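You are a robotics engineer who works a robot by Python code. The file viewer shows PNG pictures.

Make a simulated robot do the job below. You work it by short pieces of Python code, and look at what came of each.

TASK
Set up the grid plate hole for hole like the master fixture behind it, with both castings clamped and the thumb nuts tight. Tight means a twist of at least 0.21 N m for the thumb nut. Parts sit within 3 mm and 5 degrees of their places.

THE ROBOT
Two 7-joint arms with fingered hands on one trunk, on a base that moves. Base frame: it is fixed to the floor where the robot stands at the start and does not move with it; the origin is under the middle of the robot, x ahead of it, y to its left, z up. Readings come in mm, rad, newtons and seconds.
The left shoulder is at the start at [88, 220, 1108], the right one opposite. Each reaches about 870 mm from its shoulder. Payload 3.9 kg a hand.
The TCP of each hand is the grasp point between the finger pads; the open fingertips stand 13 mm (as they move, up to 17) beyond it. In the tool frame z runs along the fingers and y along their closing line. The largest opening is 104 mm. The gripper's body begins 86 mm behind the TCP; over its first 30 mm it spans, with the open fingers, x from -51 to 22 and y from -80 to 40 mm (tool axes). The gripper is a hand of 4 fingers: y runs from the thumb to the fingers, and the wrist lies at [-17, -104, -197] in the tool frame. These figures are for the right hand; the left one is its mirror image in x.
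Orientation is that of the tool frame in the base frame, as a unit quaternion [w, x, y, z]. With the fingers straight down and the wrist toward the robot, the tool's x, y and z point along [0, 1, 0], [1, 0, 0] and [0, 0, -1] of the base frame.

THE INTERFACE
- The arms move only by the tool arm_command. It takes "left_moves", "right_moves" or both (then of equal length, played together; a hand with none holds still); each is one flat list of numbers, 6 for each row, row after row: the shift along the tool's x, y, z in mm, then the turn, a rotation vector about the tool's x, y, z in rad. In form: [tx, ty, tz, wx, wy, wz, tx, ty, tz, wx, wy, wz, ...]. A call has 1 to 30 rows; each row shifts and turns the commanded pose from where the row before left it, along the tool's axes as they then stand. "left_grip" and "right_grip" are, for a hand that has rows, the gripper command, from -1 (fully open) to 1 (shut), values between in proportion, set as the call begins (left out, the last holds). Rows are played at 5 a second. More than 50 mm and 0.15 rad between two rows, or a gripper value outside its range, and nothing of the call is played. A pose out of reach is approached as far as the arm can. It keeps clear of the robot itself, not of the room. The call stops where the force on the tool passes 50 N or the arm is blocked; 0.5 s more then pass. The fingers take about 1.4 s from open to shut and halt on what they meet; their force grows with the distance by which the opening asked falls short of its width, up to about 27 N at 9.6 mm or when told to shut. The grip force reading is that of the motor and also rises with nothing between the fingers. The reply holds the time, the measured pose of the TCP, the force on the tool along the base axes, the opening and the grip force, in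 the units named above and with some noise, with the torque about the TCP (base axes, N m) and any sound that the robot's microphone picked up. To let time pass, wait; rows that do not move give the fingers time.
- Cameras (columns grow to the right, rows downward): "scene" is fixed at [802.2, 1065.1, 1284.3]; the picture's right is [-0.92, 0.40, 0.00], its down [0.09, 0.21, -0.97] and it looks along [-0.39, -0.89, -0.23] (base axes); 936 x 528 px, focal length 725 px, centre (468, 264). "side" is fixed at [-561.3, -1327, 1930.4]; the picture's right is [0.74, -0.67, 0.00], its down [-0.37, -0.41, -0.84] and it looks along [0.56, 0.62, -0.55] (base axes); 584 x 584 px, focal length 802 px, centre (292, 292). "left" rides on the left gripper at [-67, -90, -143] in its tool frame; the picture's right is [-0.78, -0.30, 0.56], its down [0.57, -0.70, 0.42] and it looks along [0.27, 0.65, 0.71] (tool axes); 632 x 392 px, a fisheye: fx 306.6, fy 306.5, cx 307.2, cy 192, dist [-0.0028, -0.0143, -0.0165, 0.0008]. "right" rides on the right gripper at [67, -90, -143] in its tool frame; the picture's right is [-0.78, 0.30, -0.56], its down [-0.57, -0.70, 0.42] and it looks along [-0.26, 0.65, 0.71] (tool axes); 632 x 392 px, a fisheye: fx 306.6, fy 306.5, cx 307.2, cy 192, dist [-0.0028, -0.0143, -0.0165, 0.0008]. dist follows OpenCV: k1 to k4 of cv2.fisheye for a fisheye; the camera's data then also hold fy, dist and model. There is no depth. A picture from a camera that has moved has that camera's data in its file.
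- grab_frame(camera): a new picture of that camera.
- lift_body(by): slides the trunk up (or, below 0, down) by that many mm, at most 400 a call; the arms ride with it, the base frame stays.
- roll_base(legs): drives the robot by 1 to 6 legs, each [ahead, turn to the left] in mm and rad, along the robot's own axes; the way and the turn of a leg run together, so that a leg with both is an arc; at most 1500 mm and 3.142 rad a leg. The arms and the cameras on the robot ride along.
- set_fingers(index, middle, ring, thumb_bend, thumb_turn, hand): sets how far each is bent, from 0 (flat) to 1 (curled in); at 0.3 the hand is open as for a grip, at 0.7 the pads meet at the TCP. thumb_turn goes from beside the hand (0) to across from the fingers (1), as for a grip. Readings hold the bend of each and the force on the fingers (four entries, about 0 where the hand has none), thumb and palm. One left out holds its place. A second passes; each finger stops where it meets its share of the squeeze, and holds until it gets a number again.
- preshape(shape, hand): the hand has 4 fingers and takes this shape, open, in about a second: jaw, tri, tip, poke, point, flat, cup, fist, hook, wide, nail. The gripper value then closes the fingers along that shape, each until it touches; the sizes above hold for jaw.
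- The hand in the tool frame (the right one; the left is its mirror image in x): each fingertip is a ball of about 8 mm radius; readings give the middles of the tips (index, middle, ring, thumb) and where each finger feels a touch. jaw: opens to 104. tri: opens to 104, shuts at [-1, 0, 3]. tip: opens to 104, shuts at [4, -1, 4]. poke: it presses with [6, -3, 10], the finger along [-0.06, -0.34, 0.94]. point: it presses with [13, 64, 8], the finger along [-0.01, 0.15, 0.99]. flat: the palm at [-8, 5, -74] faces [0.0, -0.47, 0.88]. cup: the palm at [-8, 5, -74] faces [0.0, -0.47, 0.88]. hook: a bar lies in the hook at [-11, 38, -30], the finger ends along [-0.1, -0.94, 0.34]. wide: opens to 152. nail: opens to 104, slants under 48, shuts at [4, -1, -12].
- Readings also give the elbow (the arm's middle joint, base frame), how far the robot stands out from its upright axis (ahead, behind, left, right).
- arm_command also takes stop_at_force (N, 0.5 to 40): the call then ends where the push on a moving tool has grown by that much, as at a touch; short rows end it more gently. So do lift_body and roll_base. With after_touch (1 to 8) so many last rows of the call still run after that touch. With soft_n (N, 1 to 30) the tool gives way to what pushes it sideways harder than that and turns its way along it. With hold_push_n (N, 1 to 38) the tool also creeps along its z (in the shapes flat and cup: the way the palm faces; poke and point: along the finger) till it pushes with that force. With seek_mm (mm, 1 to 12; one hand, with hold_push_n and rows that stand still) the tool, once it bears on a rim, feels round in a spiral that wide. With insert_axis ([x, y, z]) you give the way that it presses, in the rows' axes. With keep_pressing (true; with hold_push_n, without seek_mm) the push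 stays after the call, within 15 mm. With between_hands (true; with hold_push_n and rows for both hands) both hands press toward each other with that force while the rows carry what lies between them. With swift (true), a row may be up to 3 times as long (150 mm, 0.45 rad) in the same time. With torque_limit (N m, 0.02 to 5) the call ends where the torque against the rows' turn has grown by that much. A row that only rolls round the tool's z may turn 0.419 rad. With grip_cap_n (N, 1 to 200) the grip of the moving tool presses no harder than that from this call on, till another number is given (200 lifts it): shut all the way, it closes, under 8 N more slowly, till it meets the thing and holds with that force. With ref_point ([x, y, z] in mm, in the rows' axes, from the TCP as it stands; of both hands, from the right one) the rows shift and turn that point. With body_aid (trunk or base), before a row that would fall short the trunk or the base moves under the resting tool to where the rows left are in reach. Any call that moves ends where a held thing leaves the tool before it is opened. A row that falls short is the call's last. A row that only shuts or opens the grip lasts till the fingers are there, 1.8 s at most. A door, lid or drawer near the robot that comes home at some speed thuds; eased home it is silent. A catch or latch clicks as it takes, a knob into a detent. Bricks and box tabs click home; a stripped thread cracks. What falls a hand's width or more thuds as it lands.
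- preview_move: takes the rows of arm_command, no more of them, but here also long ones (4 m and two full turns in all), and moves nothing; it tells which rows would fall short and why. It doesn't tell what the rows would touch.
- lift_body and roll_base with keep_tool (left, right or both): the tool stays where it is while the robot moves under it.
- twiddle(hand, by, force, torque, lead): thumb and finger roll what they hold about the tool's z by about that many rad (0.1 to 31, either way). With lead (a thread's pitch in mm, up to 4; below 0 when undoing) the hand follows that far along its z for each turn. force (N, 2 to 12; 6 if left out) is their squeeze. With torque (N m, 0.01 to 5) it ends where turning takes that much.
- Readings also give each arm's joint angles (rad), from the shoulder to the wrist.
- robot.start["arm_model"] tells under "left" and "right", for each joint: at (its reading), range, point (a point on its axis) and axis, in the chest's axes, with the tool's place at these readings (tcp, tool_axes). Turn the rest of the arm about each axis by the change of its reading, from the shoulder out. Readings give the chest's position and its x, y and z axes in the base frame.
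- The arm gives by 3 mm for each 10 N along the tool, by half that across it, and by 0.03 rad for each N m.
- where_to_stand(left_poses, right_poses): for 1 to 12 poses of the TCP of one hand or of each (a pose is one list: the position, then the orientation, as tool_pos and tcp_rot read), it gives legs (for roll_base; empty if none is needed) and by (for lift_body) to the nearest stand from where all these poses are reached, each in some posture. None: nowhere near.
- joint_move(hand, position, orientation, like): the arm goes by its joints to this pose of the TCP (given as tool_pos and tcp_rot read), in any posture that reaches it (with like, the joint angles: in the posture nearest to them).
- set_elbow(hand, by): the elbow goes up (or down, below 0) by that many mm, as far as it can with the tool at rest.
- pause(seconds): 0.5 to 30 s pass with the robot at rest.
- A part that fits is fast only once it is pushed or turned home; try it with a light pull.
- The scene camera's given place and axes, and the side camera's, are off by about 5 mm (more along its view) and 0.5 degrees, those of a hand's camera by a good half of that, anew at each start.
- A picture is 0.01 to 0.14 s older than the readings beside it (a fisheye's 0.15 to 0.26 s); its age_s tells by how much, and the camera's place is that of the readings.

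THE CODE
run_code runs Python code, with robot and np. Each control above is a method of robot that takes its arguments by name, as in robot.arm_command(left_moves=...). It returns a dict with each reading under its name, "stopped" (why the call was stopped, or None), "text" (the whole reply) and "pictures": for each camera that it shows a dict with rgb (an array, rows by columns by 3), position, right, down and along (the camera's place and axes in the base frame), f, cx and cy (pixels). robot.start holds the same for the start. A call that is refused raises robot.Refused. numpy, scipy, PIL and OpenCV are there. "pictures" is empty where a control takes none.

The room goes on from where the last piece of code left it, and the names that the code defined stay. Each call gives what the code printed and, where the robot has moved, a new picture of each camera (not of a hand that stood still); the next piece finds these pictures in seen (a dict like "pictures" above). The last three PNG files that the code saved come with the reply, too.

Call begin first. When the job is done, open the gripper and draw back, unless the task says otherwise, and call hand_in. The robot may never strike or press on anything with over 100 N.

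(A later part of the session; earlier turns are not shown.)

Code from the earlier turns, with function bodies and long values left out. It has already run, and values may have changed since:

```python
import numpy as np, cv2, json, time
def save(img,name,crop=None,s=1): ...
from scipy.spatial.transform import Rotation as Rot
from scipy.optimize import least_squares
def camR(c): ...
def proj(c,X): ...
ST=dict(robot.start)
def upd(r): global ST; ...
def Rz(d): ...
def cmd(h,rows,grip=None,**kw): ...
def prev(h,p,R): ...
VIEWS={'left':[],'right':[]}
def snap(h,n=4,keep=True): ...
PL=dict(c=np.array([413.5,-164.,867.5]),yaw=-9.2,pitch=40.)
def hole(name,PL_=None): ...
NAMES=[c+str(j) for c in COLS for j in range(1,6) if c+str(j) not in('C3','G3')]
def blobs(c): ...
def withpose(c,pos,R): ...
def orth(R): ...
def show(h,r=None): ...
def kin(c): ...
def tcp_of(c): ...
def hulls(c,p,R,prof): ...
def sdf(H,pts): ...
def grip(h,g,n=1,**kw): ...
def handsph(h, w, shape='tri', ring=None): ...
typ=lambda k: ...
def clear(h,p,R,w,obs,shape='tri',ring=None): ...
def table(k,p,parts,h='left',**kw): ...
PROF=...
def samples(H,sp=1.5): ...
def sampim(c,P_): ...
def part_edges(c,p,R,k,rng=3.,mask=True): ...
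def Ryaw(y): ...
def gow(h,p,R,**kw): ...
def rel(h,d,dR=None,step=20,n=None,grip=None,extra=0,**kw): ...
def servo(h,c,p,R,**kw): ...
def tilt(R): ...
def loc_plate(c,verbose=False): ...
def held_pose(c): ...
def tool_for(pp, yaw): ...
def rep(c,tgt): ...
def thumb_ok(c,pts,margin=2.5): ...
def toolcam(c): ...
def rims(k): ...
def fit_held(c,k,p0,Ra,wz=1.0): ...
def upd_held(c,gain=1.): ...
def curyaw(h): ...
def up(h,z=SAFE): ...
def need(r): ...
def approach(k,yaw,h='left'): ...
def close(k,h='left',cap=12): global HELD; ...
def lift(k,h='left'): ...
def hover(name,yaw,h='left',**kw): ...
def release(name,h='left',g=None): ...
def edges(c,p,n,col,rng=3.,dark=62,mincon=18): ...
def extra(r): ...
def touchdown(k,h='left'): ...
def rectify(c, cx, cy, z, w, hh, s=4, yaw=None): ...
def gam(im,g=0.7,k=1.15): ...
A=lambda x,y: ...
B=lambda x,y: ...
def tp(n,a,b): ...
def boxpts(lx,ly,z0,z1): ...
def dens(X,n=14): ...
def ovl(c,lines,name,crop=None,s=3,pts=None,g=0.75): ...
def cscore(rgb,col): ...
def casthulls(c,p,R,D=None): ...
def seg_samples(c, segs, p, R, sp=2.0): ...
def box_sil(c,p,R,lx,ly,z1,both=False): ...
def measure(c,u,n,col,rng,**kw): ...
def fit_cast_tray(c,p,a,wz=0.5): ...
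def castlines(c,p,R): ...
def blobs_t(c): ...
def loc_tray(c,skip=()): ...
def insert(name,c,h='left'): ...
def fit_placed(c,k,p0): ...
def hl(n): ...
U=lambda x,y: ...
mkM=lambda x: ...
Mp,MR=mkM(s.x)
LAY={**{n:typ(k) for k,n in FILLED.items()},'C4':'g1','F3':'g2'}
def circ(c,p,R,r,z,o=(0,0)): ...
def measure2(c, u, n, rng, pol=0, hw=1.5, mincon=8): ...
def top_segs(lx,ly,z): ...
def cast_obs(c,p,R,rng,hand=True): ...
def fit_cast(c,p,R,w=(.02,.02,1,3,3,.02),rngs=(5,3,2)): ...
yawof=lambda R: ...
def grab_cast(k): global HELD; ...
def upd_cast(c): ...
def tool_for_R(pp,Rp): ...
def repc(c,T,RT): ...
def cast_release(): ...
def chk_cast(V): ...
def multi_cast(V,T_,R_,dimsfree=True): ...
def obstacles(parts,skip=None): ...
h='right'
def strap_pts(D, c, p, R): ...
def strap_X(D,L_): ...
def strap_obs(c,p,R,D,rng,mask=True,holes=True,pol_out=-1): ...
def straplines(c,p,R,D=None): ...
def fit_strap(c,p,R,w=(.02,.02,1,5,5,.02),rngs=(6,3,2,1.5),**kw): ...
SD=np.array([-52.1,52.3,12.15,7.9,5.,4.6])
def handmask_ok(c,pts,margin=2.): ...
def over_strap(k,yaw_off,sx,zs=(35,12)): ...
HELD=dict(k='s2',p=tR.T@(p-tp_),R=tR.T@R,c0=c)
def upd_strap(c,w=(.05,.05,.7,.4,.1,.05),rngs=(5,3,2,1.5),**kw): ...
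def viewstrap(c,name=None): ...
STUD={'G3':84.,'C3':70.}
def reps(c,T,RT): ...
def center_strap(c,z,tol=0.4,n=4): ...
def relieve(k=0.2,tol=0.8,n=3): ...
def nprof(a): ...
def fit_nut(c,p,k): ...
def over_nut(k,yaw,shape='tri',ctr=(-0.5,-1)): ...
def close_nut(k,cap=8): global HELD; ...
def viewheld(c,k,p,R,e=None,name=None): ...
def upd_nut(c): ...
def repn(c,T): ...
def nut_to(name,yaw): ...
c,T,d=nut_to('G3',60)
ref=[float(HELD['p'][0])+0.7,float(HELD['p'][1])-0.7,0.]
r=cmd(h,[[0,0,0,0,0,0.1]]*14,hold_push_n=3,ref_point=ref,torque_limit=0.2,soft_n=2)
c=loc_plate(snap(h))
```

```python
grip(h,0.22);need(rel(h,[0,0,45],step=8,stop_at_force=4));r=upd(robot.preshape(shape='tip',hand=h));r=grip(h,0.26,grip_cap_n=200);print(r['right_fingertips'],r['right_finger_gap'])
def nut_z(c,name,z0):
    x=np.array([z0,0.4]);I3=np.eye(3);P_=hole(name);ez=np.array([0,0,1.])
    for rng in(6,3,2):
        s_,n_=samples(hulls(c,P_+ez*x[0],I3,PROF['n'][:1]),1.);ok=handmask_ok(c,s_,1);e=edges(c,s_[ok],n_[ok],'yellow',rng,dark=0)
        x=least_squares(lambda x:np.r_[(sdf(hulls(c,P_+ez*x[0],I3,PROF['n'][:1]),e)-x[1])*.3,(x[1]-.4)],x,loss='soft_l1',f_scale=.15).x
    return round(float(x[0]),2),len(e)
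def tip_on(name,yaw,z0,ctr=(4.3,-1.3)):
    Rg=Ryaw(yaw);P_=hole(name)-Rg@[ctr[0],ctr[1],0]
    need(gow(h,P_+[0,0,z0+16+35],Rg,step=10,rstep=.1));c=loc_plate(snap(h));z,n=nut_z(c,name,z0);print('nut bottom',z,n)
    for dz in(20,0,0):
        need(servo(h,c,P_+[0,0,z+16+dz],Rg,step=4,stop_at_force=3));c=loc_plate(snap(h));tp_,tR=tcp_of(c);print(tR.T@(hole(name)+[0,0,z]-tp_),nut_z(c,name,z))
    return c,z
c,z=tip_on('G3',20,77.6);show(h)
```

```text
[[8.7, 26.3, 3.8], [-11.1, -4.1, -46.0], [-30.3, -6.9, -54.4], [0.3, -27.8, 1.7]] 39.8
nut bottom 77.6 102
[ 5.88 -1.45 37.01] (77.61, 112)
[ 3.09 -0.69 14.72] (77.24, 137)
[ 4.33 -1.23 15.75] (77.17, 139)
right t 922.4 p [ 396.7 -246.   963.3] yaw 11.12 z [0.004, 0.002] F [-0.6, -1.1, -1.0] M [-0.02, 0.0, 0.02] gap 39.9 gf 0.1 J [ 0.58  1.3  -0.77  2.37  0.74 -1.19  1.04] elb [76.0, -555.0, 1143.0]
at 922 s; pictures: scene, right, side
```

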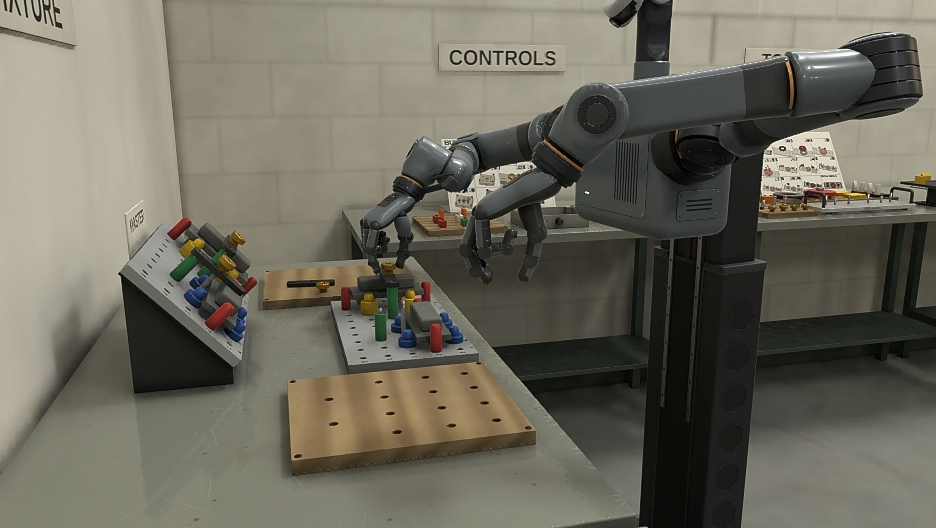

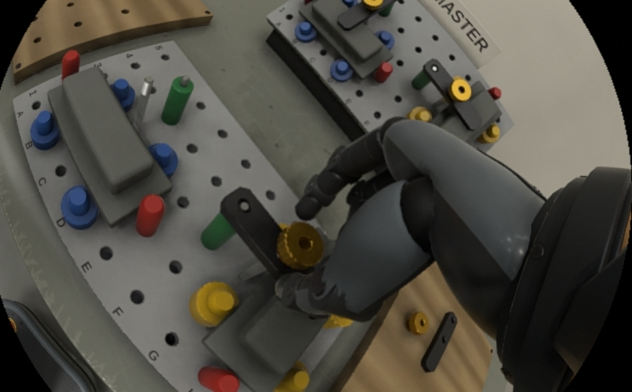

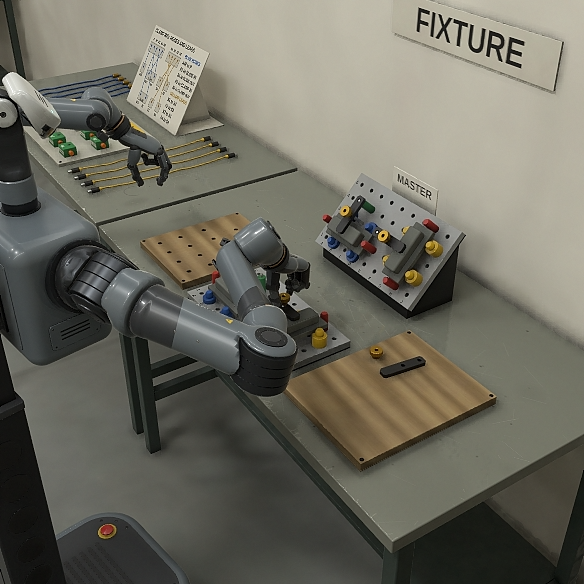

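```python
def twid(by,torque,force=6,lead=1.25,name='G3'):
    global z
    r=upd(robot.twiddle(hand=h,by=by,force=force,torque=torque,lead=lead));print(extra(r),r['stopped']);show(h);print(r['right_fingertips'])
    c=loc_plate(snap(h));tp_,tR=tcp_of(c);z=nut_z(c,name,z)[0];print('nut bottom',z,'in tool',tR.T@(hole(name)+[0,0,z]-tp_));return c
c=twid(6.3,0.15)
```

```text
['fingers rolled: 6.301', 'strokes: 3'] None
right t 952.9 p [ 394.  -242.3  961.8] yaw 9.98 z [0.005, 0.006] F [-0.1, 0.2, -0.2] M [-0.02, -0.01, -0.03] gap 34.2 gf 0.0 J [ 0.78  1.41 -1.01  2.39  0.74 -1.1   1.19] elb [83.0, -560.0, 1184.0]
[[9.3, 23.9, 4.9], [-11.3, -2.6, -45.6], [-30.3, -6.9, -54.4], [0.3, -25.9, 2.8]]
nut bottom 75.87 in tool [-1.3   0.6  16.66]
at 953 s; pictures: scene, right, side
```

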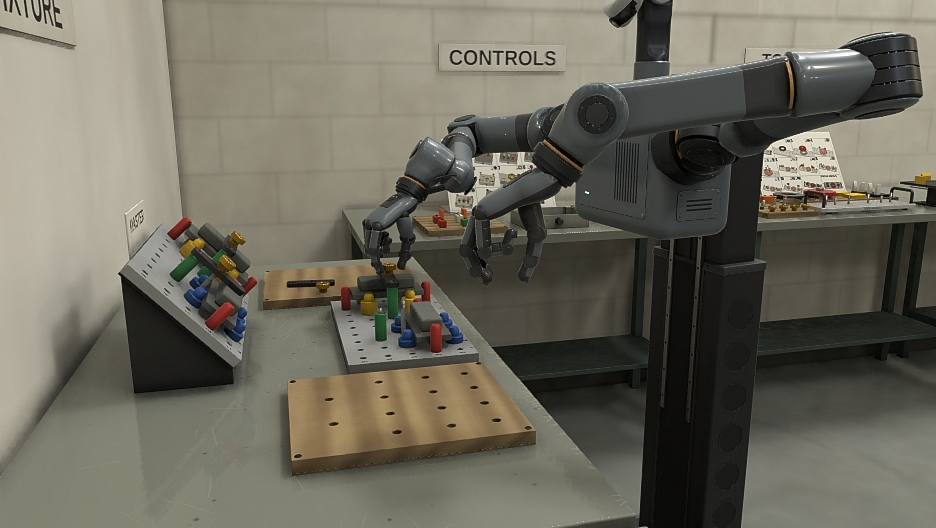

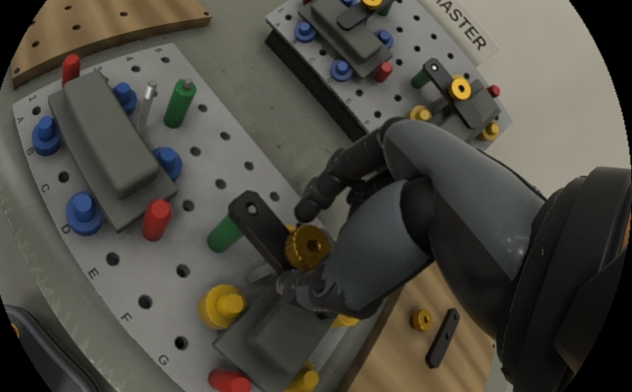

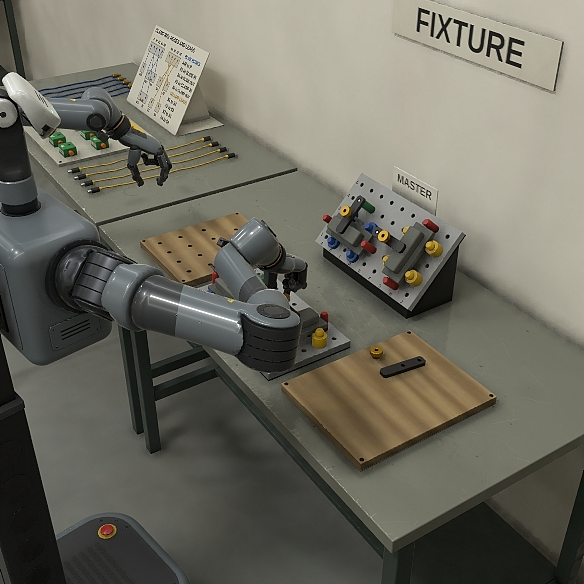

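```python
need(rel(h,[0,0,45],step=8,stop_at_force=4));upd(robot.preshape(shape='tri',hand=h));grip(h,0.24,grip_cap_n=200)
CT=(0.3,-0.6)
def center_on(name,yaw,z,n=2,tol=0.7):
    Rg=Ryaw(yaw);P_=hole(name)-Rg@[CT[0],CT[1],0]+[0,0,z+15.7]
    for i in range(n+1):
        c=loc_plate(snap(h,2,keep=False));tp_,tR=tcp_of(c);zz=nut_z(c,name,z)[0]
        if i==n or np.linalg.norm(tp_-P_)<tol:break
        need(servo(h,c,tp_+(P_-tp_)*.85,Rg,step=4,stop_at_force=4))
    return c,zz,tp_-P_
def stroke(name,ang,z,tl=0.15):
    grip(h,1,n=2,grip_cap_n=9);n=int(np.ceil(ang/0.15))
    r=cmd(h,[[0,0,0,0,0,ang/n]]*n,hold_push_n=1.5,ref_point=[CT[0],CT[1],0.],torque_limit=tl,soft_n=2)
    print('  turned to yaw %.1f'%curyaw(h),'M',r[h+'_moment'],'F',r[h+'_wrist_force'],extra(r));return r
def back(yaw):
    grip(h,0.24);a=np.radians(yaw-curyaw(h));n=int(np.ceil(abs(a)/0.25));return need(cmd(h,[[0,0,0,0,0,-a/n]]*n,ref_point=[CT[0],CT[1],0.]))
Y0=105
print(prev(h,hole('G3')+[0,0,z+50],Ryaw(Y0)).split('\n')[0])
c,z=tip_on('G3',Y0,z,ctr=CT);show(h)
t0=time.time();r=stroke('G3',np.radians(115),z);show(h)
back(Y0);show(h);c,z,e=center_on('G3',Y0,z);print(z,e,time.time()-t0)
```

```text
every row is in reach
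nut bottom 76.66 94
[-0.55 -1.33 35.39] (76.52, 98)
[ 0.95 -0.23 16.53] (77.17, 103)
[ 0.26 -0.69 15.98] (76.57, 93)
right t 967.6 p [ 396.2 -243.1  962. ] yaw 96.19 z [-0.008, 0.006] F [-0.4, -0.5, 0.9] M [0.02, -0.01, 0.02] gap 38.6 gf 0.1 J [ 0.92  1.25 -0.85  1.9   2.   -1.22 -0.95] elb [128.0, -536.0, 1175.0]
  turned to yaw -9.9 M [-0.01, -0.05, 0.01] F [0.5, 0.3, 2.4] []
right t 972.4 p [ 395.  -242.7  961.4] yaw -18.71 z [-0.001, 0.004] F [0.5, 0.3, 2.4] M [-0.01, -0.05, 0.01] gap 20.3 gf 9.2 J [ 0.78  1.18 -0.99  2.35  0.62 -1.58  1.61] elb [122.0, -531.0, 1135.0]
right t 976.2 p [ 394.8 -241.7  961.2] yaw 96.19 z [-0.002, 0.002] F [0.6, 0.6, -0.1] M [0.01, 0.02, 0.03] gap 38.9 gf 0.0 J [ 0.89  1.24 -0.83  1.91  1.98 -1.21 -0.95] elb [129.0, -535.0, 1173.0]
75.32 [-0.42 -0.35 -0.1 ] 12.263988733291626
at 978 s; pictures: scene, right, side
```

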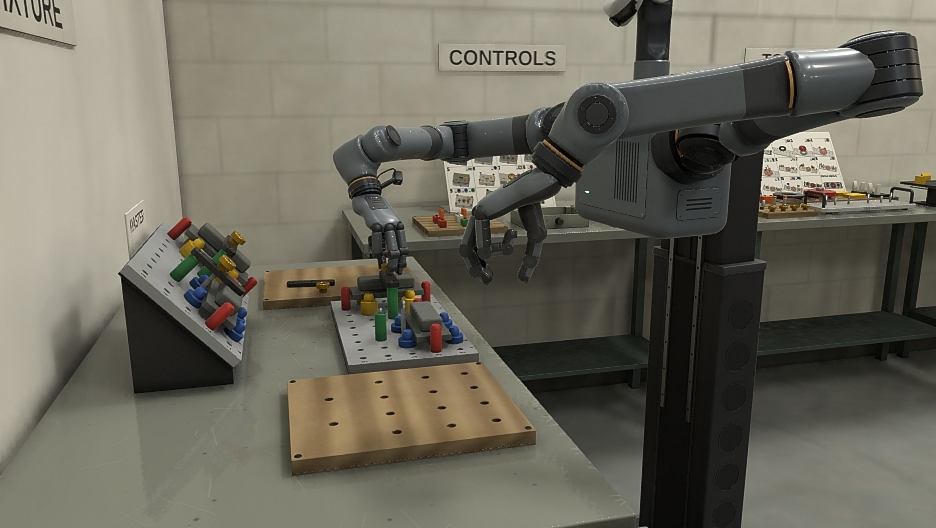

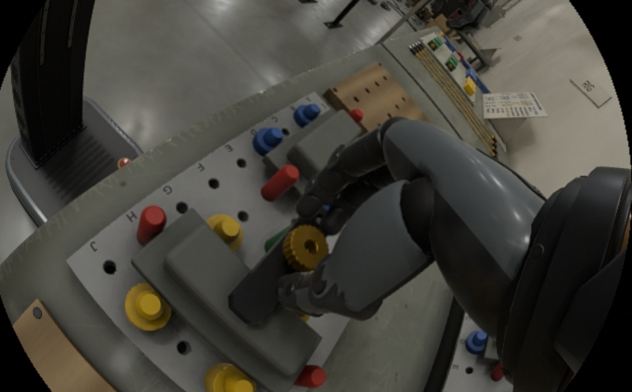

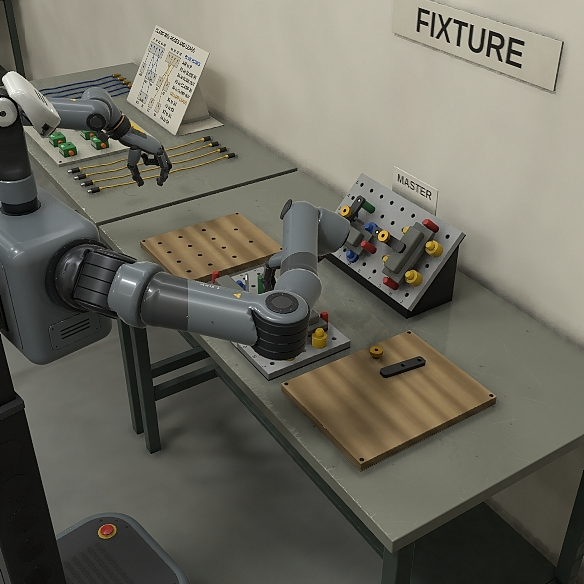

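```python
def rundown(name,nmax,ang=115):
    global z
    for i in range(nmax):
        r=stroke(name,np.radians(ang),z)
        if r['stopped']: return True
        if r[h+'_moment'][2]>0.09:
            M=np.mean([upd(robot.pause(seconds=0.5))[h+'_moment'][2] for j in range(3)]);print('  Mz',M)
            if M>0.09:return True
        back(Y0);c,zz,e=center_on(name,Y0,z-0.4);z=0.5*(z-0.4)+0.5*zz;print(i,'nut bottom',zz,round(z,2),e)
    return False
z=75.7
print(rundown('G3',9))
```

```text
turned to yaw -9.9 M [-0.02, -0.03, 0.01] F [0.0, 0.0, 2.2] []
0 nut bottom 75.23 75.27 [ 0.02 -0.62  0.06]
  turned to yaw -10.3 M [0.0, 0.01, 0.07] F [-0.2, -0.7, 2.5] []
1 nut bottom 74.85 74.86 [ 0.58 -0.75  0.16]
  turned to yaw -10.2 M [-0.01, -0.01, 0.02] F [-0.3, -0.5, 1.6] []
2 nut bottom 74.51 74.48 [-0.14 -0.02  0.26]
  turned to yaw -10.3 M [0.02, -0.02, 0.03] F [1.0, -0.5, 2.7] []
3 nut bottom 74.1 74.09 [-0.26 -0.21 -0.47]
  turned to yaw -10.0 M [-0.03, -0.02, 0.04] F [0.2, 0.0, 0.0] []
4 nut bottom 73.96 73.83 [-0.21 -0.09  0.19]
  turned to yaw -9.8 M [-0.02, 0.0, 0.01] F [-0.6, 1.1, 0.9] []
5 nut bottom 73.5 73.46 [ 0.06 -0.23 -0.46]
  turned to yaw -10.2 M [-0.06, -0.09, 0.03] F [-0.4, -1.1, 0.2] []
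6 nut bottom 73.71 73.39 [-0.2   0.92  0.61]
  turned to yaw -10.0 M [0.0, -0.04, 0.05] F [2.5, -2.4, 1.2] []
7 nut bottom 73.22 73.1 [ 0.23  0.5  -0.12]
STOPPED: stopped in row 13 (right hand): the torque grew by the amount asked; the commanded pose is now the measured one
  turned to yaw 4.9 M [0.0, 0.01, 0.12] F [-0.7, -0.1, 1.0] ['stopped in row 13 (right hand): the torque grew by the amount asked; the commanded pose is now the measured one']
True
at 1066 s; pictures: scene, right, side
```

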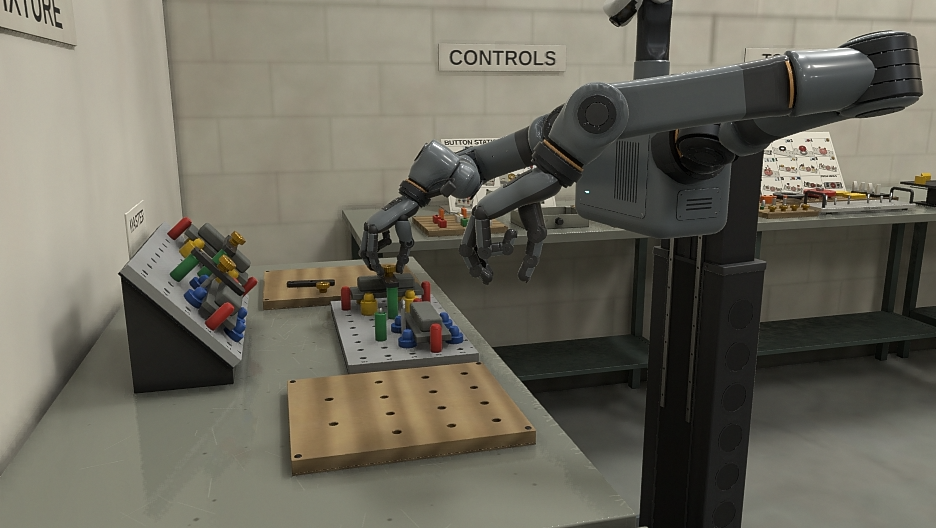

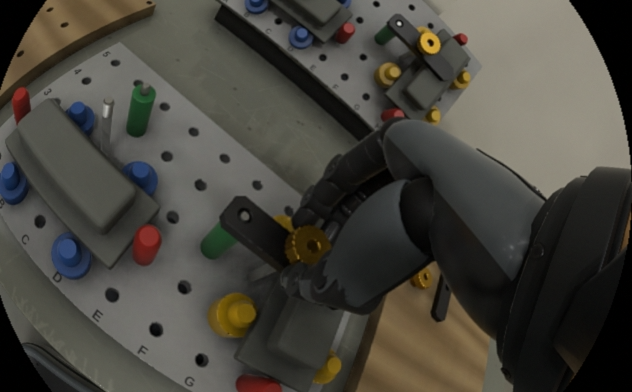

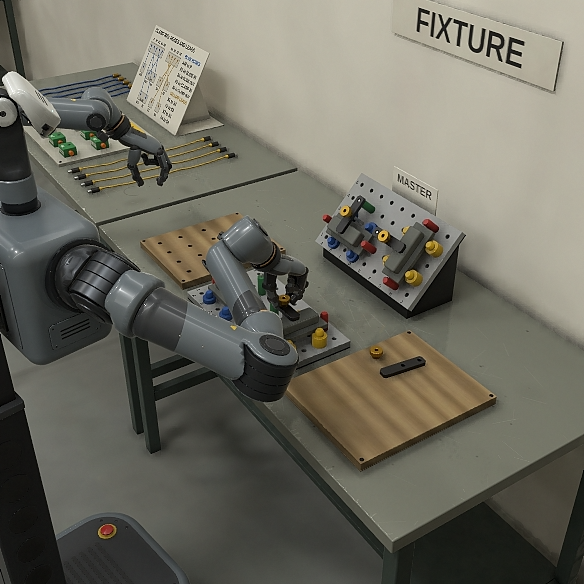

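```python
grip(h,0.24);need(rel(h,[0,0,40],step=8,stop_at_force=4))
GV=[]
for p_,y in((hole('G3')+[30,-110,150],10),(hole('G3')+[100,-110,150],75),(hole('G3')+[-60,-60,140],-10)):
    need(gow(h,p_,Ryaw(y)));GV.append(loc_plate(snap(h)));print(len(GV[-1]['m']),GV[-1]['err'])
def multi_nut(V,P_,R_,z0):
    x=np.r_[0,0,z0,0.4]
    for rng in(5,3,2):
        O=[]
        for c in V:
            s_,n_=samples(hulls(c,P_+R_@x[:3],R_,PROF['n'][:1]),1.);ok=handmask_ok(c,s_,2)
            O.append(edges(c,s_[ok],n_[ok],'yellow',rng,dark=0) if ok.sum() else np.zeros((0,2)))
        x=least_squares(lambda x:np.concatenate([(sdf(hulls(c,P_+R_@x[:3],R_,PROF['n'][:1]),e)-x[3]) for c,e in zip(V,O) if len(e)]+[x[:2]*3]),x,loss='soft_l1',f_scale=.4).x
    return x,[len(e) for e in O]
def multi_strap(V,P_,R_,zn):
    x=np.zeros(6);mk=lambda x:(P_+R_@x[:3],R_@Rot.from_rotvec(np.radians(x[3:])).as_matrix())
    msk=lambda c,u:handmask_ok(c,u,4)&(sdf(hulls(c,P_+R_[:,2]*zn,R_,PROF['n']),u)>3)
    for rng in(4,3,2):
        O=[]
        for c in V:
            try:O.append((c,*strap_obs(c,*mk(x),SD,rng,mask=msk,holes=False)))
            except Exception:pass
        def f(x):
            p_,Rr_=mk(x);return np.concatenate([((proj(c,strap_X(SD,L_)[0]@Rr_.T+p_)-E)*n).sum(1) for c,L_,n,E in O if len(E)]+[x*[.1,.1,.1,1,.1,.1]])
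        x=least_squares(f,x,loss='cauchy',f_scale=.4).x
    return x,[len(o[3]) for o in O]
def master_cam(c):
    c=kin(c);B_=blobs(c);m=[]
    for n in NAMES:
        d=np.linalg.norm(B_[:,:2]-proj(c,Mp+MR@hl(n))[0],axis=1)
        if d.min()<5 and n not in LAY:m.append((Mp+MR@hl(n),B_[d.argmin(),:2]))
    mk=lambda x:withpose(c,c['position']+x[:3],Rot.from_rotvec(x[3:]/200).as_matrix()@camR(c))
    s=least_squares(lambda x:np.r_[(proj(mk(x),[a for a,b in m])-[b for a,b in m]).ravel(),x*.05],np.zeros(6),loss='soft_l1',f_scale=.3);c=mk(s.x);c['nm']=len(m);return c
MV2=[master_cam(v) for v in(VIEWS['right'][0],VIEWS['right'][4],VIEWS['right'][7],VIEWS['left'][1],VIEWS['left'][3],VIEWS['left'][6],VIEWS['right'][1],VIEWS['left'][0])];print([c['nm'] for c in MV2])
print('mine nut',multi_nut(GV,hole('G3'),np.eye(3),72.5));print('master nut',multi_nut(MV2[:6],Mp+MR@hl('G3'),MR,72))
print('mine strap',multi_strap(GV,hole('G3')+[0,0,62],Rz(PL['yaw']-90),10));print('master strap',multi_strap(MV2[:6],Mp+MR@(hl('G3')+[0,0,62]),MR@Rz(-90),10))
ims=[]
for c in GV[:2]:
    u=proj(c,hole('G3')+[0,0,60])[0].astype(int);ims.append(ovl(c,[],None,(max(u[0]-75,0),u[1]-75,max(u[0]-75,0)+150,u[1]+75),5))
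save(np.hstack(ims),'a.png')
sc=robot.grab_frame(camera='scene')['pictures']['scene'];save(gam(sc['rgb']),'b.png',(335,245,455,335),9)
```

```text
13 0.12778318136555808
14 0.15307979037178482
14 0.1448747476939546
[11, 7, 5, 15, 16, 11, 16, 12]
mine nut (array([ 0.45, -0.14, 72.39, -0.1 ]), [102, 85, 115])
master nut (array([-0.46, -0.08, 76.23, -1.08]), [93, 55, 0, 49, 49, 52])
mine strap (array([-0.59,  0.28,  1.42, -0.09, -0.65, -0.6 ]), [84, 57, 93])
master strap (array([ 0.15, -0.22,  1.67,  0.04,  0.34,  0.37]), [67, 61, 21, 72, 87, 79])
at 1078 s; pictures: scene, right, side, a.png, b.png
```

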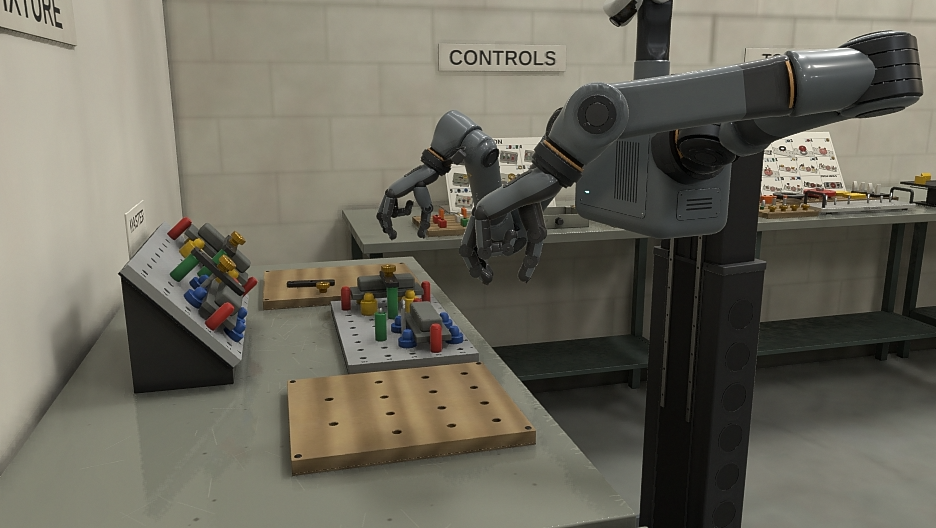

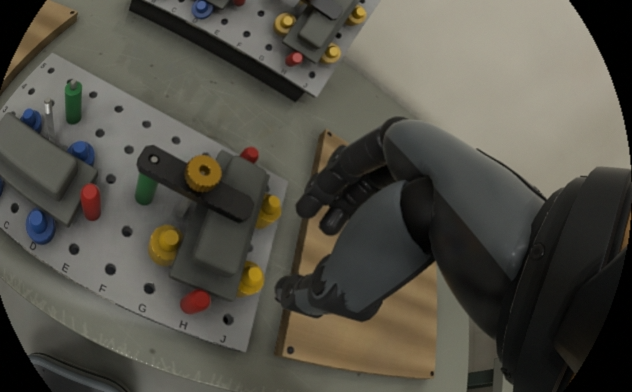

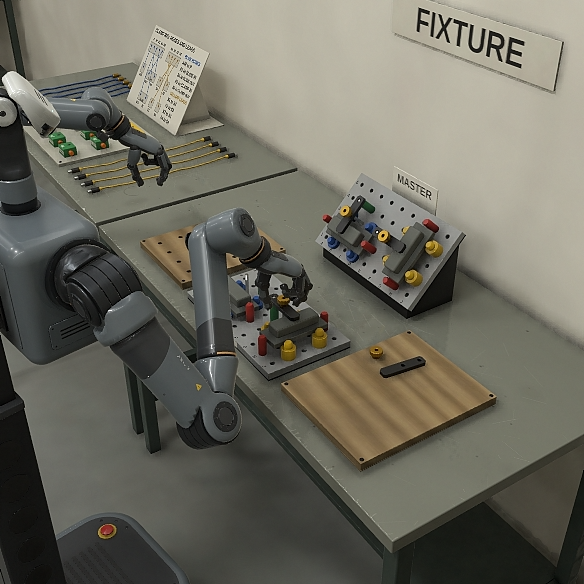

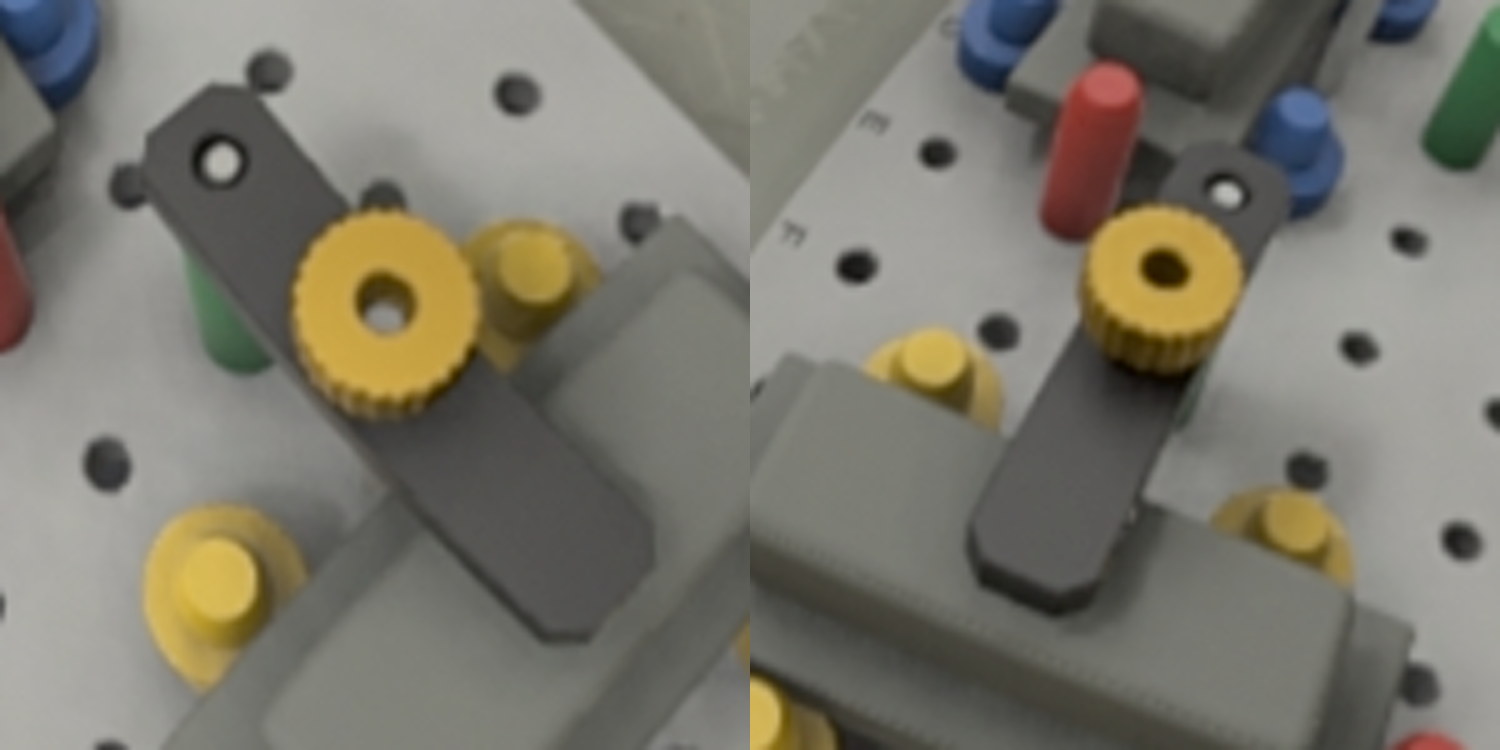

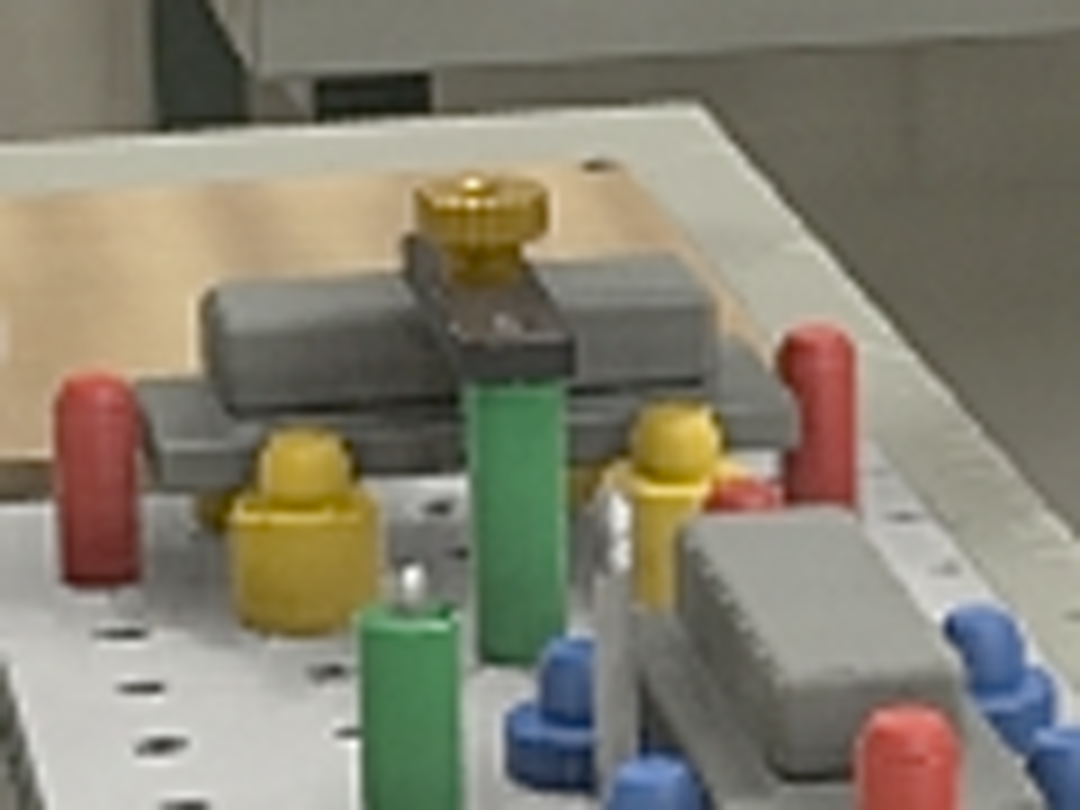

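```python
def meanM(n=6):
    R_=[upd(robot.pause(seconds=0.5)) for i in range(n)];return np.mean([r[h+'_moment'] for r in R_],0),np.mean([r[h+'_mean force'] for r in R_],0)
def tighten(target=0.35,nmax=25):
    M0,F0=meanM(10);print('zero',M0.round(3).tolist(),F0)
    r=grip(h,1,n=3,grip_cap_n=200);M,F=meanM();print('gripped',(M-M0).round(3).tolist(),F,ST[h+'_finger forces'],r.get(h+'_touch'))
    for i in range(nmax):
        r=cmd(h,[[0,0,0,0,0,0.02]]*(3 if (M-M0)[2]<0.2 else 2),ref_point=[CT[0],CT[1],0.],torque_limit=0.2);M,F=meanM(4)
        print('yaw %.1f'%curyaw(h),'Mz %.3f'%(M-M0)[2],'F',F,ST[h+'_finger forces'],extra(r))
        if np.hypot(*F[:2])>4: rel(h,[F[0]*.12,F[1]*.12,0])
        if (M-M0)[2]>target:break
    M,F=meanM(10);print('final Mz %.3f'%(M-M0)[2],F);return M0
z=72.5
need(gow(h,hole('G3')+[0,0,150],Ryaw(70)));c,z_=tip_on('G3',70,z,ctr=CT);M0=tighten(nmax=12)
```

```text
nut bottom 72.3 102
[-0.36 -1.88 35.14] (72.68, 103)
[ 0.86  0.2  16.51] (72.48, 123)
[-0.26 -1.34 16.28] (72.12, 103)
zero [-0.003, -0.002, 0.001] [ 0.09  0.06 -0.06]
gripped [0.026, 0.012, 0.009] [-0.06  1.41 -0.01] [10.3, 8.0, 0.0, 0.1, 16.2, 0.0] [[4.0, 12.2, 3.5], [-7.9, 10.0, 2.7], None, [0.6, -14.6, 3.6]]
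yaw 67.1 Mz 0.059 F [-0.21  0.34  0.29] [14.3, 12.8, 0.0, 0.1, 24.5, 0.1] []
yaw 63.5 Mz 0.116 F [-2.2   0.69 -0.01] [15.4, 10.5, 0.0, 0.0, 24.1, 0.0] []
yaw 60.2 Mz 0.164 F [-0.69  2.34 -0.13] [16.6, 10.1, 0.0, 0.1, 22.8, 0.0] []
yaw 56.9 Mz 0.151 F [-1.56  2.25  2.19] [15.9, 11.2, 0.0, 0.1, 24.3, 0.0] []
yaw 53.4 Mz 0.167 F [0.08 0.01 2.6 ] [16.8, 11.4, 0.0, 0.0, 25.4, 0.0] []
yaw 50.0 Mz 0.197 F [-0.01  2.7  -0.07] [16.7, 9.8, 0.1, 0.0, 23.7, 0.1] []
yaw 46.2 Mz 0.174 F [-0.57  0.07  0.41] [15.4, 11.1, 0.0, 0.0, 25.4, 0.0] []
yaw 43.0 Mz 0.202 F [ 1.13  2.16 -0.02] [16.8, 11.7, 0.0, 0.0, 24.2, 0.0] []
yaw 40.9 Mz 0.194 F [0.79 2.06 0.15] [16.8, 11.6, 0.0, 0.0, 24.4, 0.0] []
yaw 37.6 Mz 0.219 F [0.92 2.38 0.1 ] [17.0, 11.7, 0.0, 0.0, 24.5, 0.0] []
yaw 35.2 Mz 0.244 F [0.93 2.55 0.07] [17.3, 11.6, 0.0, 0.0, 24.5, 0.0] []
yaw 32.8 Mz 0.244 F [0.99 1.82 0.38] [17.9, 10.9, 0.0, 0.1, 24.3, 0.1] []
final Mz 0.202 [1.43 1.51 0.42]
at 1137 s; pictures: scene, right, side
```

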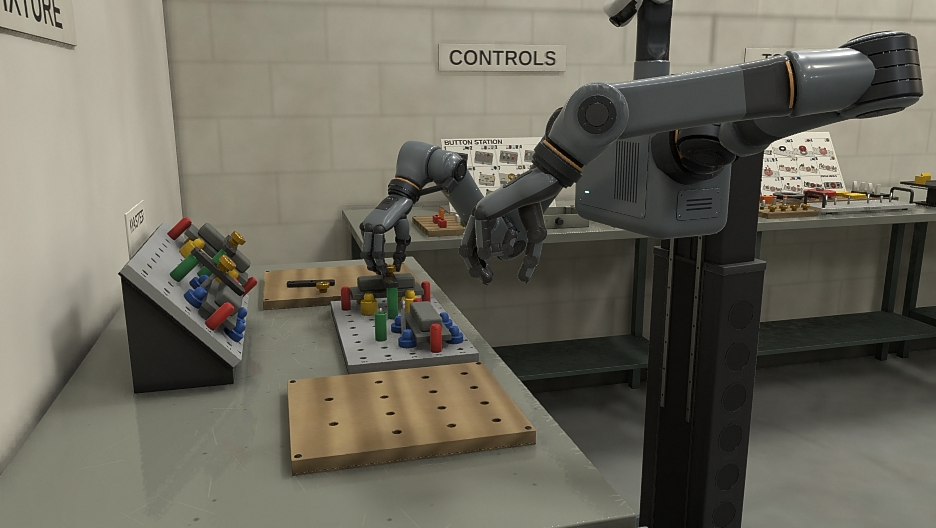

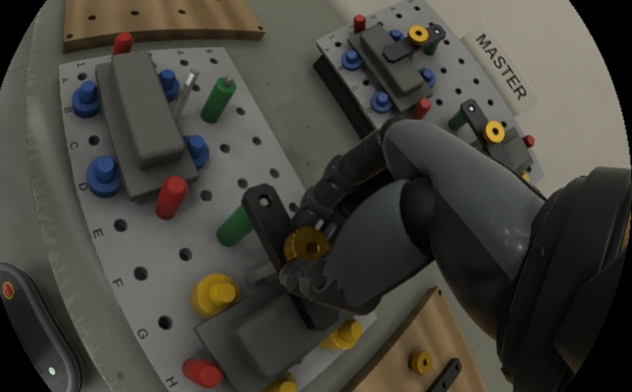

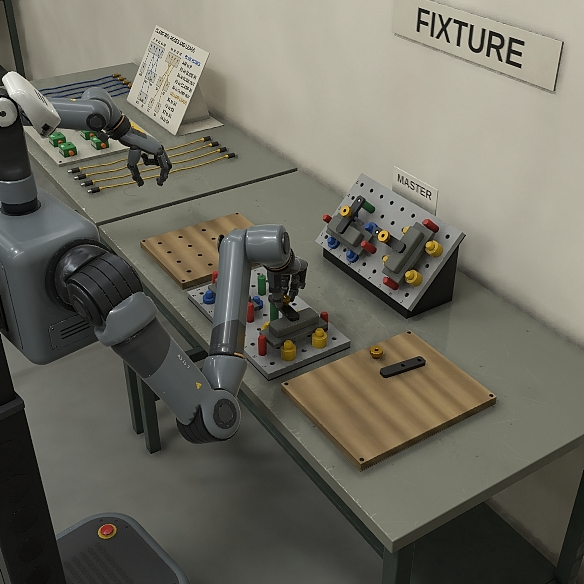

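```python
def nutcrop(c): return gam(c['rgb'],.6,1.2)[215:280,275:345]
def tighten_more(M0,target,nmax):
    ims=[nutcrop(snap(h,4,keep=False))]
    for i in range(nmax):
        r=cmd(h,[[0,0,0,0,0,0.03]]*3,ref_point=[CT[0],CT[1],0.],torque_limit=0.2);m1=r[h+'_moment'][2];M,F=meanM(4)
        print('yaw %.1f'%curyaw(h),'Mz %.2f / %.3f'%(m1,(M-M0)[2]),'F',F,ST[h+'_finger forces'],ST[h+'_fingertips'],extra(r));ims.append(nutcrop(snap(h,4,keep=False)))
        if np.hypot(*F[:2])>4: rel(h,[F[0]*.12,F[1]*.12,0])
        if (M-M0)[2]>target:break
    while len(ims)%4: ims.append(0*ims[0])
    save(np.vstack([np.hstack(ims[i:i+4]) for i in range(0,len(ims),4)]),'a.png',s=5);show(h)
tighten_more(M0,0.34,7)
```

```text
yaw 27.7 Mz 0.27 / 0.211 F [ 2.07 -0.4   0.55] [16.7, 12.7, 0.0, 0.1, 24.3, 0.0] [[8.4, 15.0, 4.4], [-11.2, 15.1, 3.4], [-30.0, -3.8, -64.6], [-1.3, -20.3, 2.2]] []
yaw 22.3 Mz 0.31 / 0.254 F [ 0.29 -0.32  0.43] [16.7, 11.7, 0.0, 0.1, 24.8, 0.0] [[8.4, 15.0, 4.4], [-11.2, 15.1, 3.4], [-30.0, -3.8, -64.6], [0.6, -19.2, 1.7]] []
yaw 16.9 Mz 0.14 / 0.067 F [1.76 3.19 0.09] [13.0, 17.9, 0.1, 0.1, 25.3, 0.0] [[8.5, 13.9, 3.5], [-11.4, 15.9, 4.3], [-30.0, -3.8, -64.6], [3.3, -18.3, 2.4]] []
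yaw 11.8 Mz 0.06 / -0.016 F [1.29 6.93 0.1 ] [13.1, 17.5, 0.1, 0.0, 24.5, 0.0] [[7.8, 12.3, 3.5], [-11.9, 16.6, 4.3], [-30.0, -3.8, -64.6], [0.4, -19.7, 2.6]] []
yaw 7.0 Mz 0.05 / 0.112 F [ 1.28  5.5  -0.1 ] [14.0, 16.2, 0.0, 0.0, 23.5, 0.0] [[7.9, 13.6, 3.3], [-10.8, 16.2, 3.7], [-30.0, -3.8, -64.6], [-0.3, -20.7, 1.8]] []
yaw 1.8 Mz 0.14 / 0.124 F [ 4.27  6.46 -0.01] [12.3, 18.1, 0.0, 0.0, 21.3, 0.1] [[8.2, 11.6, 3.6], [-11.6, 16.6, 3.4], [-30.0, -3.8, -64.6], [1.6, -18.6, 1.8]] []
yaw -3.3 Mz 0.07 / 0.142 F [ 2.35  7.29 -0.03] [10.2, 18.2, 0.0, 0.1, 22.3, 0.1] [[7.5, 10.9, 2.5], [-11.6, 16.6, 3.4], [-30.0, -3.8, -64.6], [-1.5, -19.4, 3.0]] []
right t 1163.2 p [ 396.3 -235.9  957.6] yaw -12.34 z [0.003, 0.005] F [3.0, 4.2, 0.3] M [-0.02, -0.02, 0.18] gap 17.2 gf 26.7 J [ 0.28  0.41 -0.46  2.23  0.04 -1.81  0.83] elb [63.0, -394.0, 947.0]
at 1163 s; pictures: scene, right, side, a.png
```

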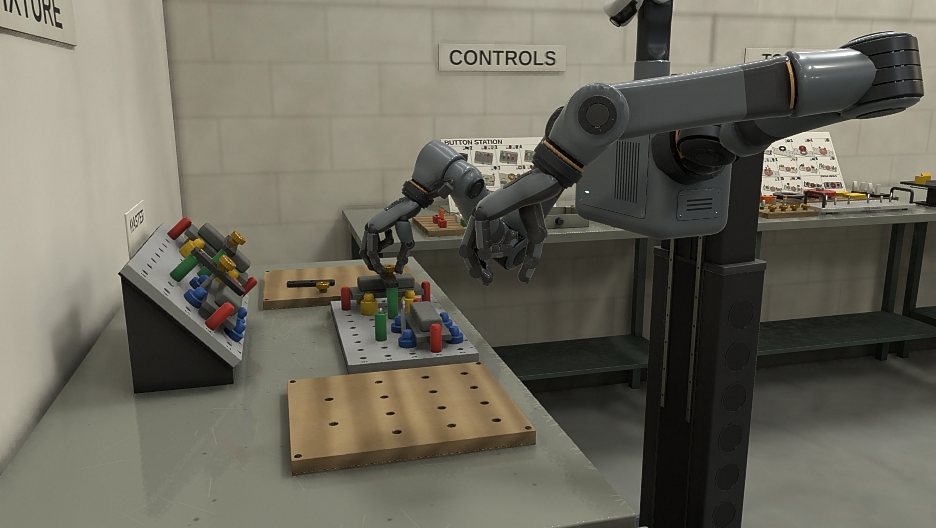

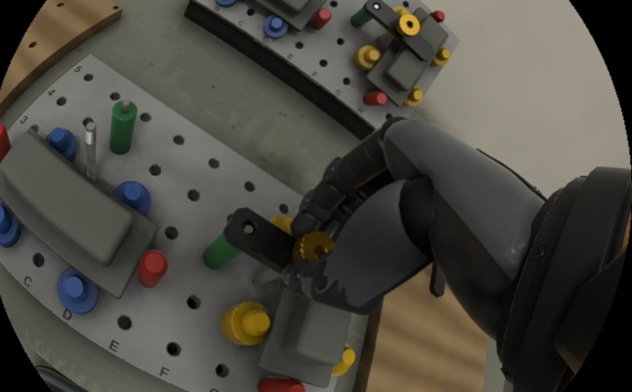

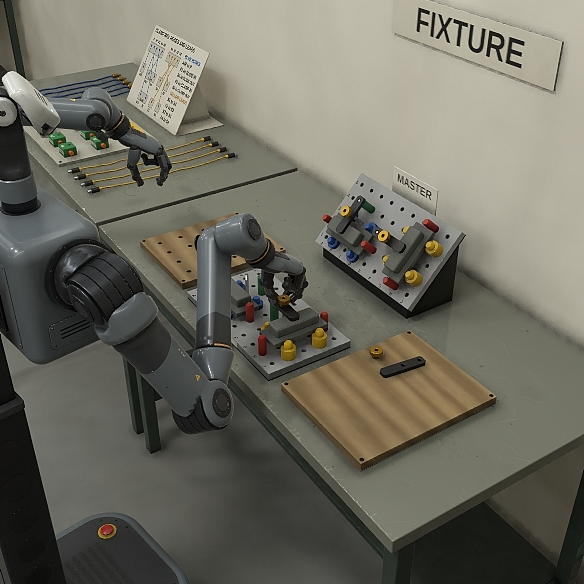

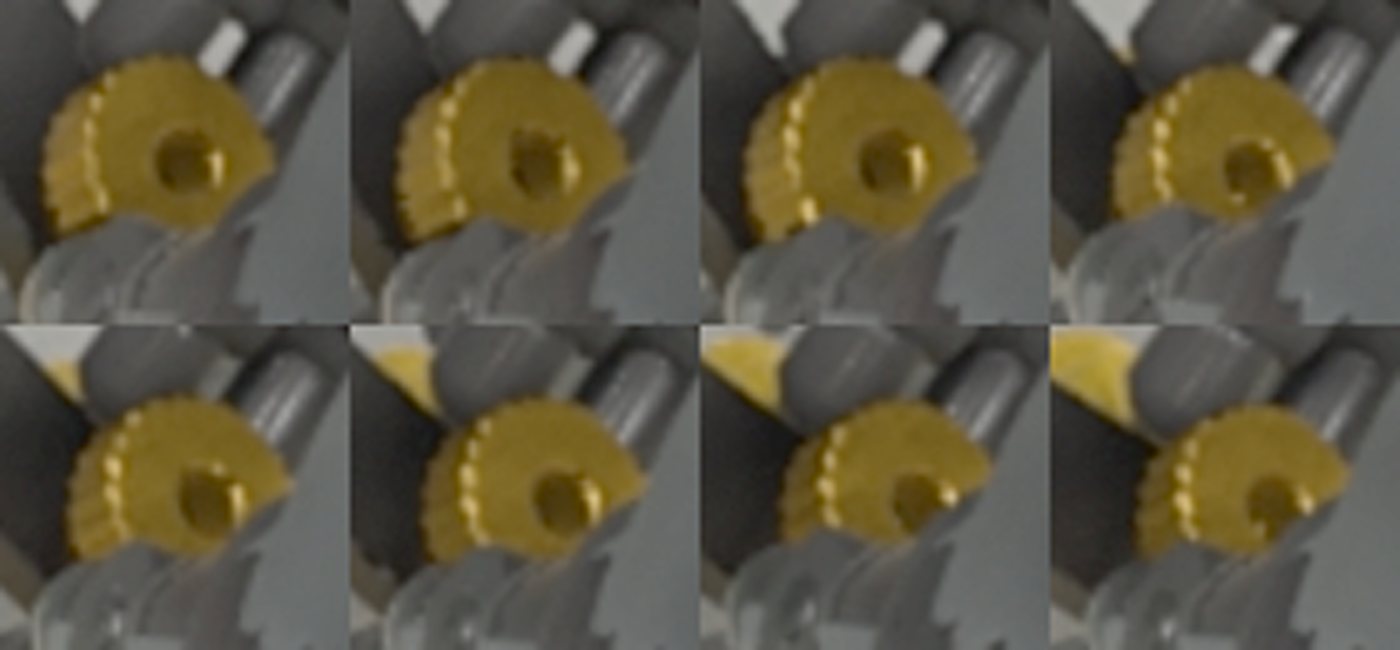

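```python
M,F=meanM(6);print(M,F);show(h)
c=snap(h,4,keep=False);save(gam(c['rgb']) if False else c['rgb'],'a.png',s=2)
print(ST['text'])
```

```text
[-0.   -0.06  0.17] [3.24 4.73 0.37]
right t 1166.3 p [ 396.4 -235.9  957.7] yaw -12.34 z [0.003, 0.003] F [2.7, 5.7, 0.7] M [0.0, -0.06, 0.13] gap 16.1 gf 27.2 J [ 0.28  0.41 -0.46  2.23  0.04 -1.81  0.83] elb [63.0, -394.0, 947.0]
clock: 1166.8
left_tool_pos: [397.7, 260.7, 1060.4]
left_tcp_rot: [0.001, 0.861, 0.509, -0.002]
left_wrist_force: [0.9, 0.1, -0.4]
left_mean force: [-0.23, -0.19, 0.15]
left_moment: [0.03, 0.03, -0.04]
left_finger_gap: 30.9
left_grip_force: 0.0
left_shape: tri
left_bend: [0.59, 0.58, 0.95, 0.57, 1.0]
left_finger forces: [0.1, 0.0, 0.1, 0.0, 0.0, 0.1]
left_fingertips: [[-9.2, 23.1, 4.5], [11.3, 22.6, 5.3], [29.8, -6.8, -54.1], [0.1, -24.3, 2.7]]
left_joint angles: [2.054, 1.951, -2.075, 2.204, 1.751, -0.771, 0.058]
left_elbow: [-20.8, 424.7, 1304.6]
right_tool_pos: [396.4, -235.9, 957.7]
right_tcp_rot: [0.0, 0.779, 0.627, 0.002]
right_wrist_force: [3.4, 4.6, 0.3]
right_mean force: [3.26, 4.51, 0.77]
right_moment: [0.0, -0.07, 0.18]
right_finger_gap: 16.1
right_grip_force: 26.6
right_shape: tri
right_bend: [0.68, 0.63, 1.0, 0.6, 1.0]
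right_finger forces: [9.2, 18.8, 0.1, 0.1, 21.6, 0.0]
right_fingertips: [[8.1, 12.1, 2.6], [-11.6, 16.6, 3.4], [-30.0, -3.8, -64.6], [0.1, -18.9, 1.9]]
right_touch: [[3.8, 8.0, 3.1], [-9.2, 13.2, 3.6], -, [-0.8, -13.3, 1.7]]
right_joint angles: [0.279, 0.41, -0.459, 2.231, 0.044, -1.81, 0.831]
right_elbow: [63.2, -394.4, 946.9]
trunk travel left (down, up): [-651.0, 289.0]
robot x, y, heading: [-117.9, -74.4, 0.003]
stands out: [581.0, 243.0, 571.0, 393.0]
chest position: [-116.8, -71.5, 1197.6]
chest axes: [[1.0, 0.0005, -0.0006], [-0.0005, 1.0, -0.001], [0.0006, 0.001, 1.0]]
at 1167 s; pictures: scene, side, a.png
```

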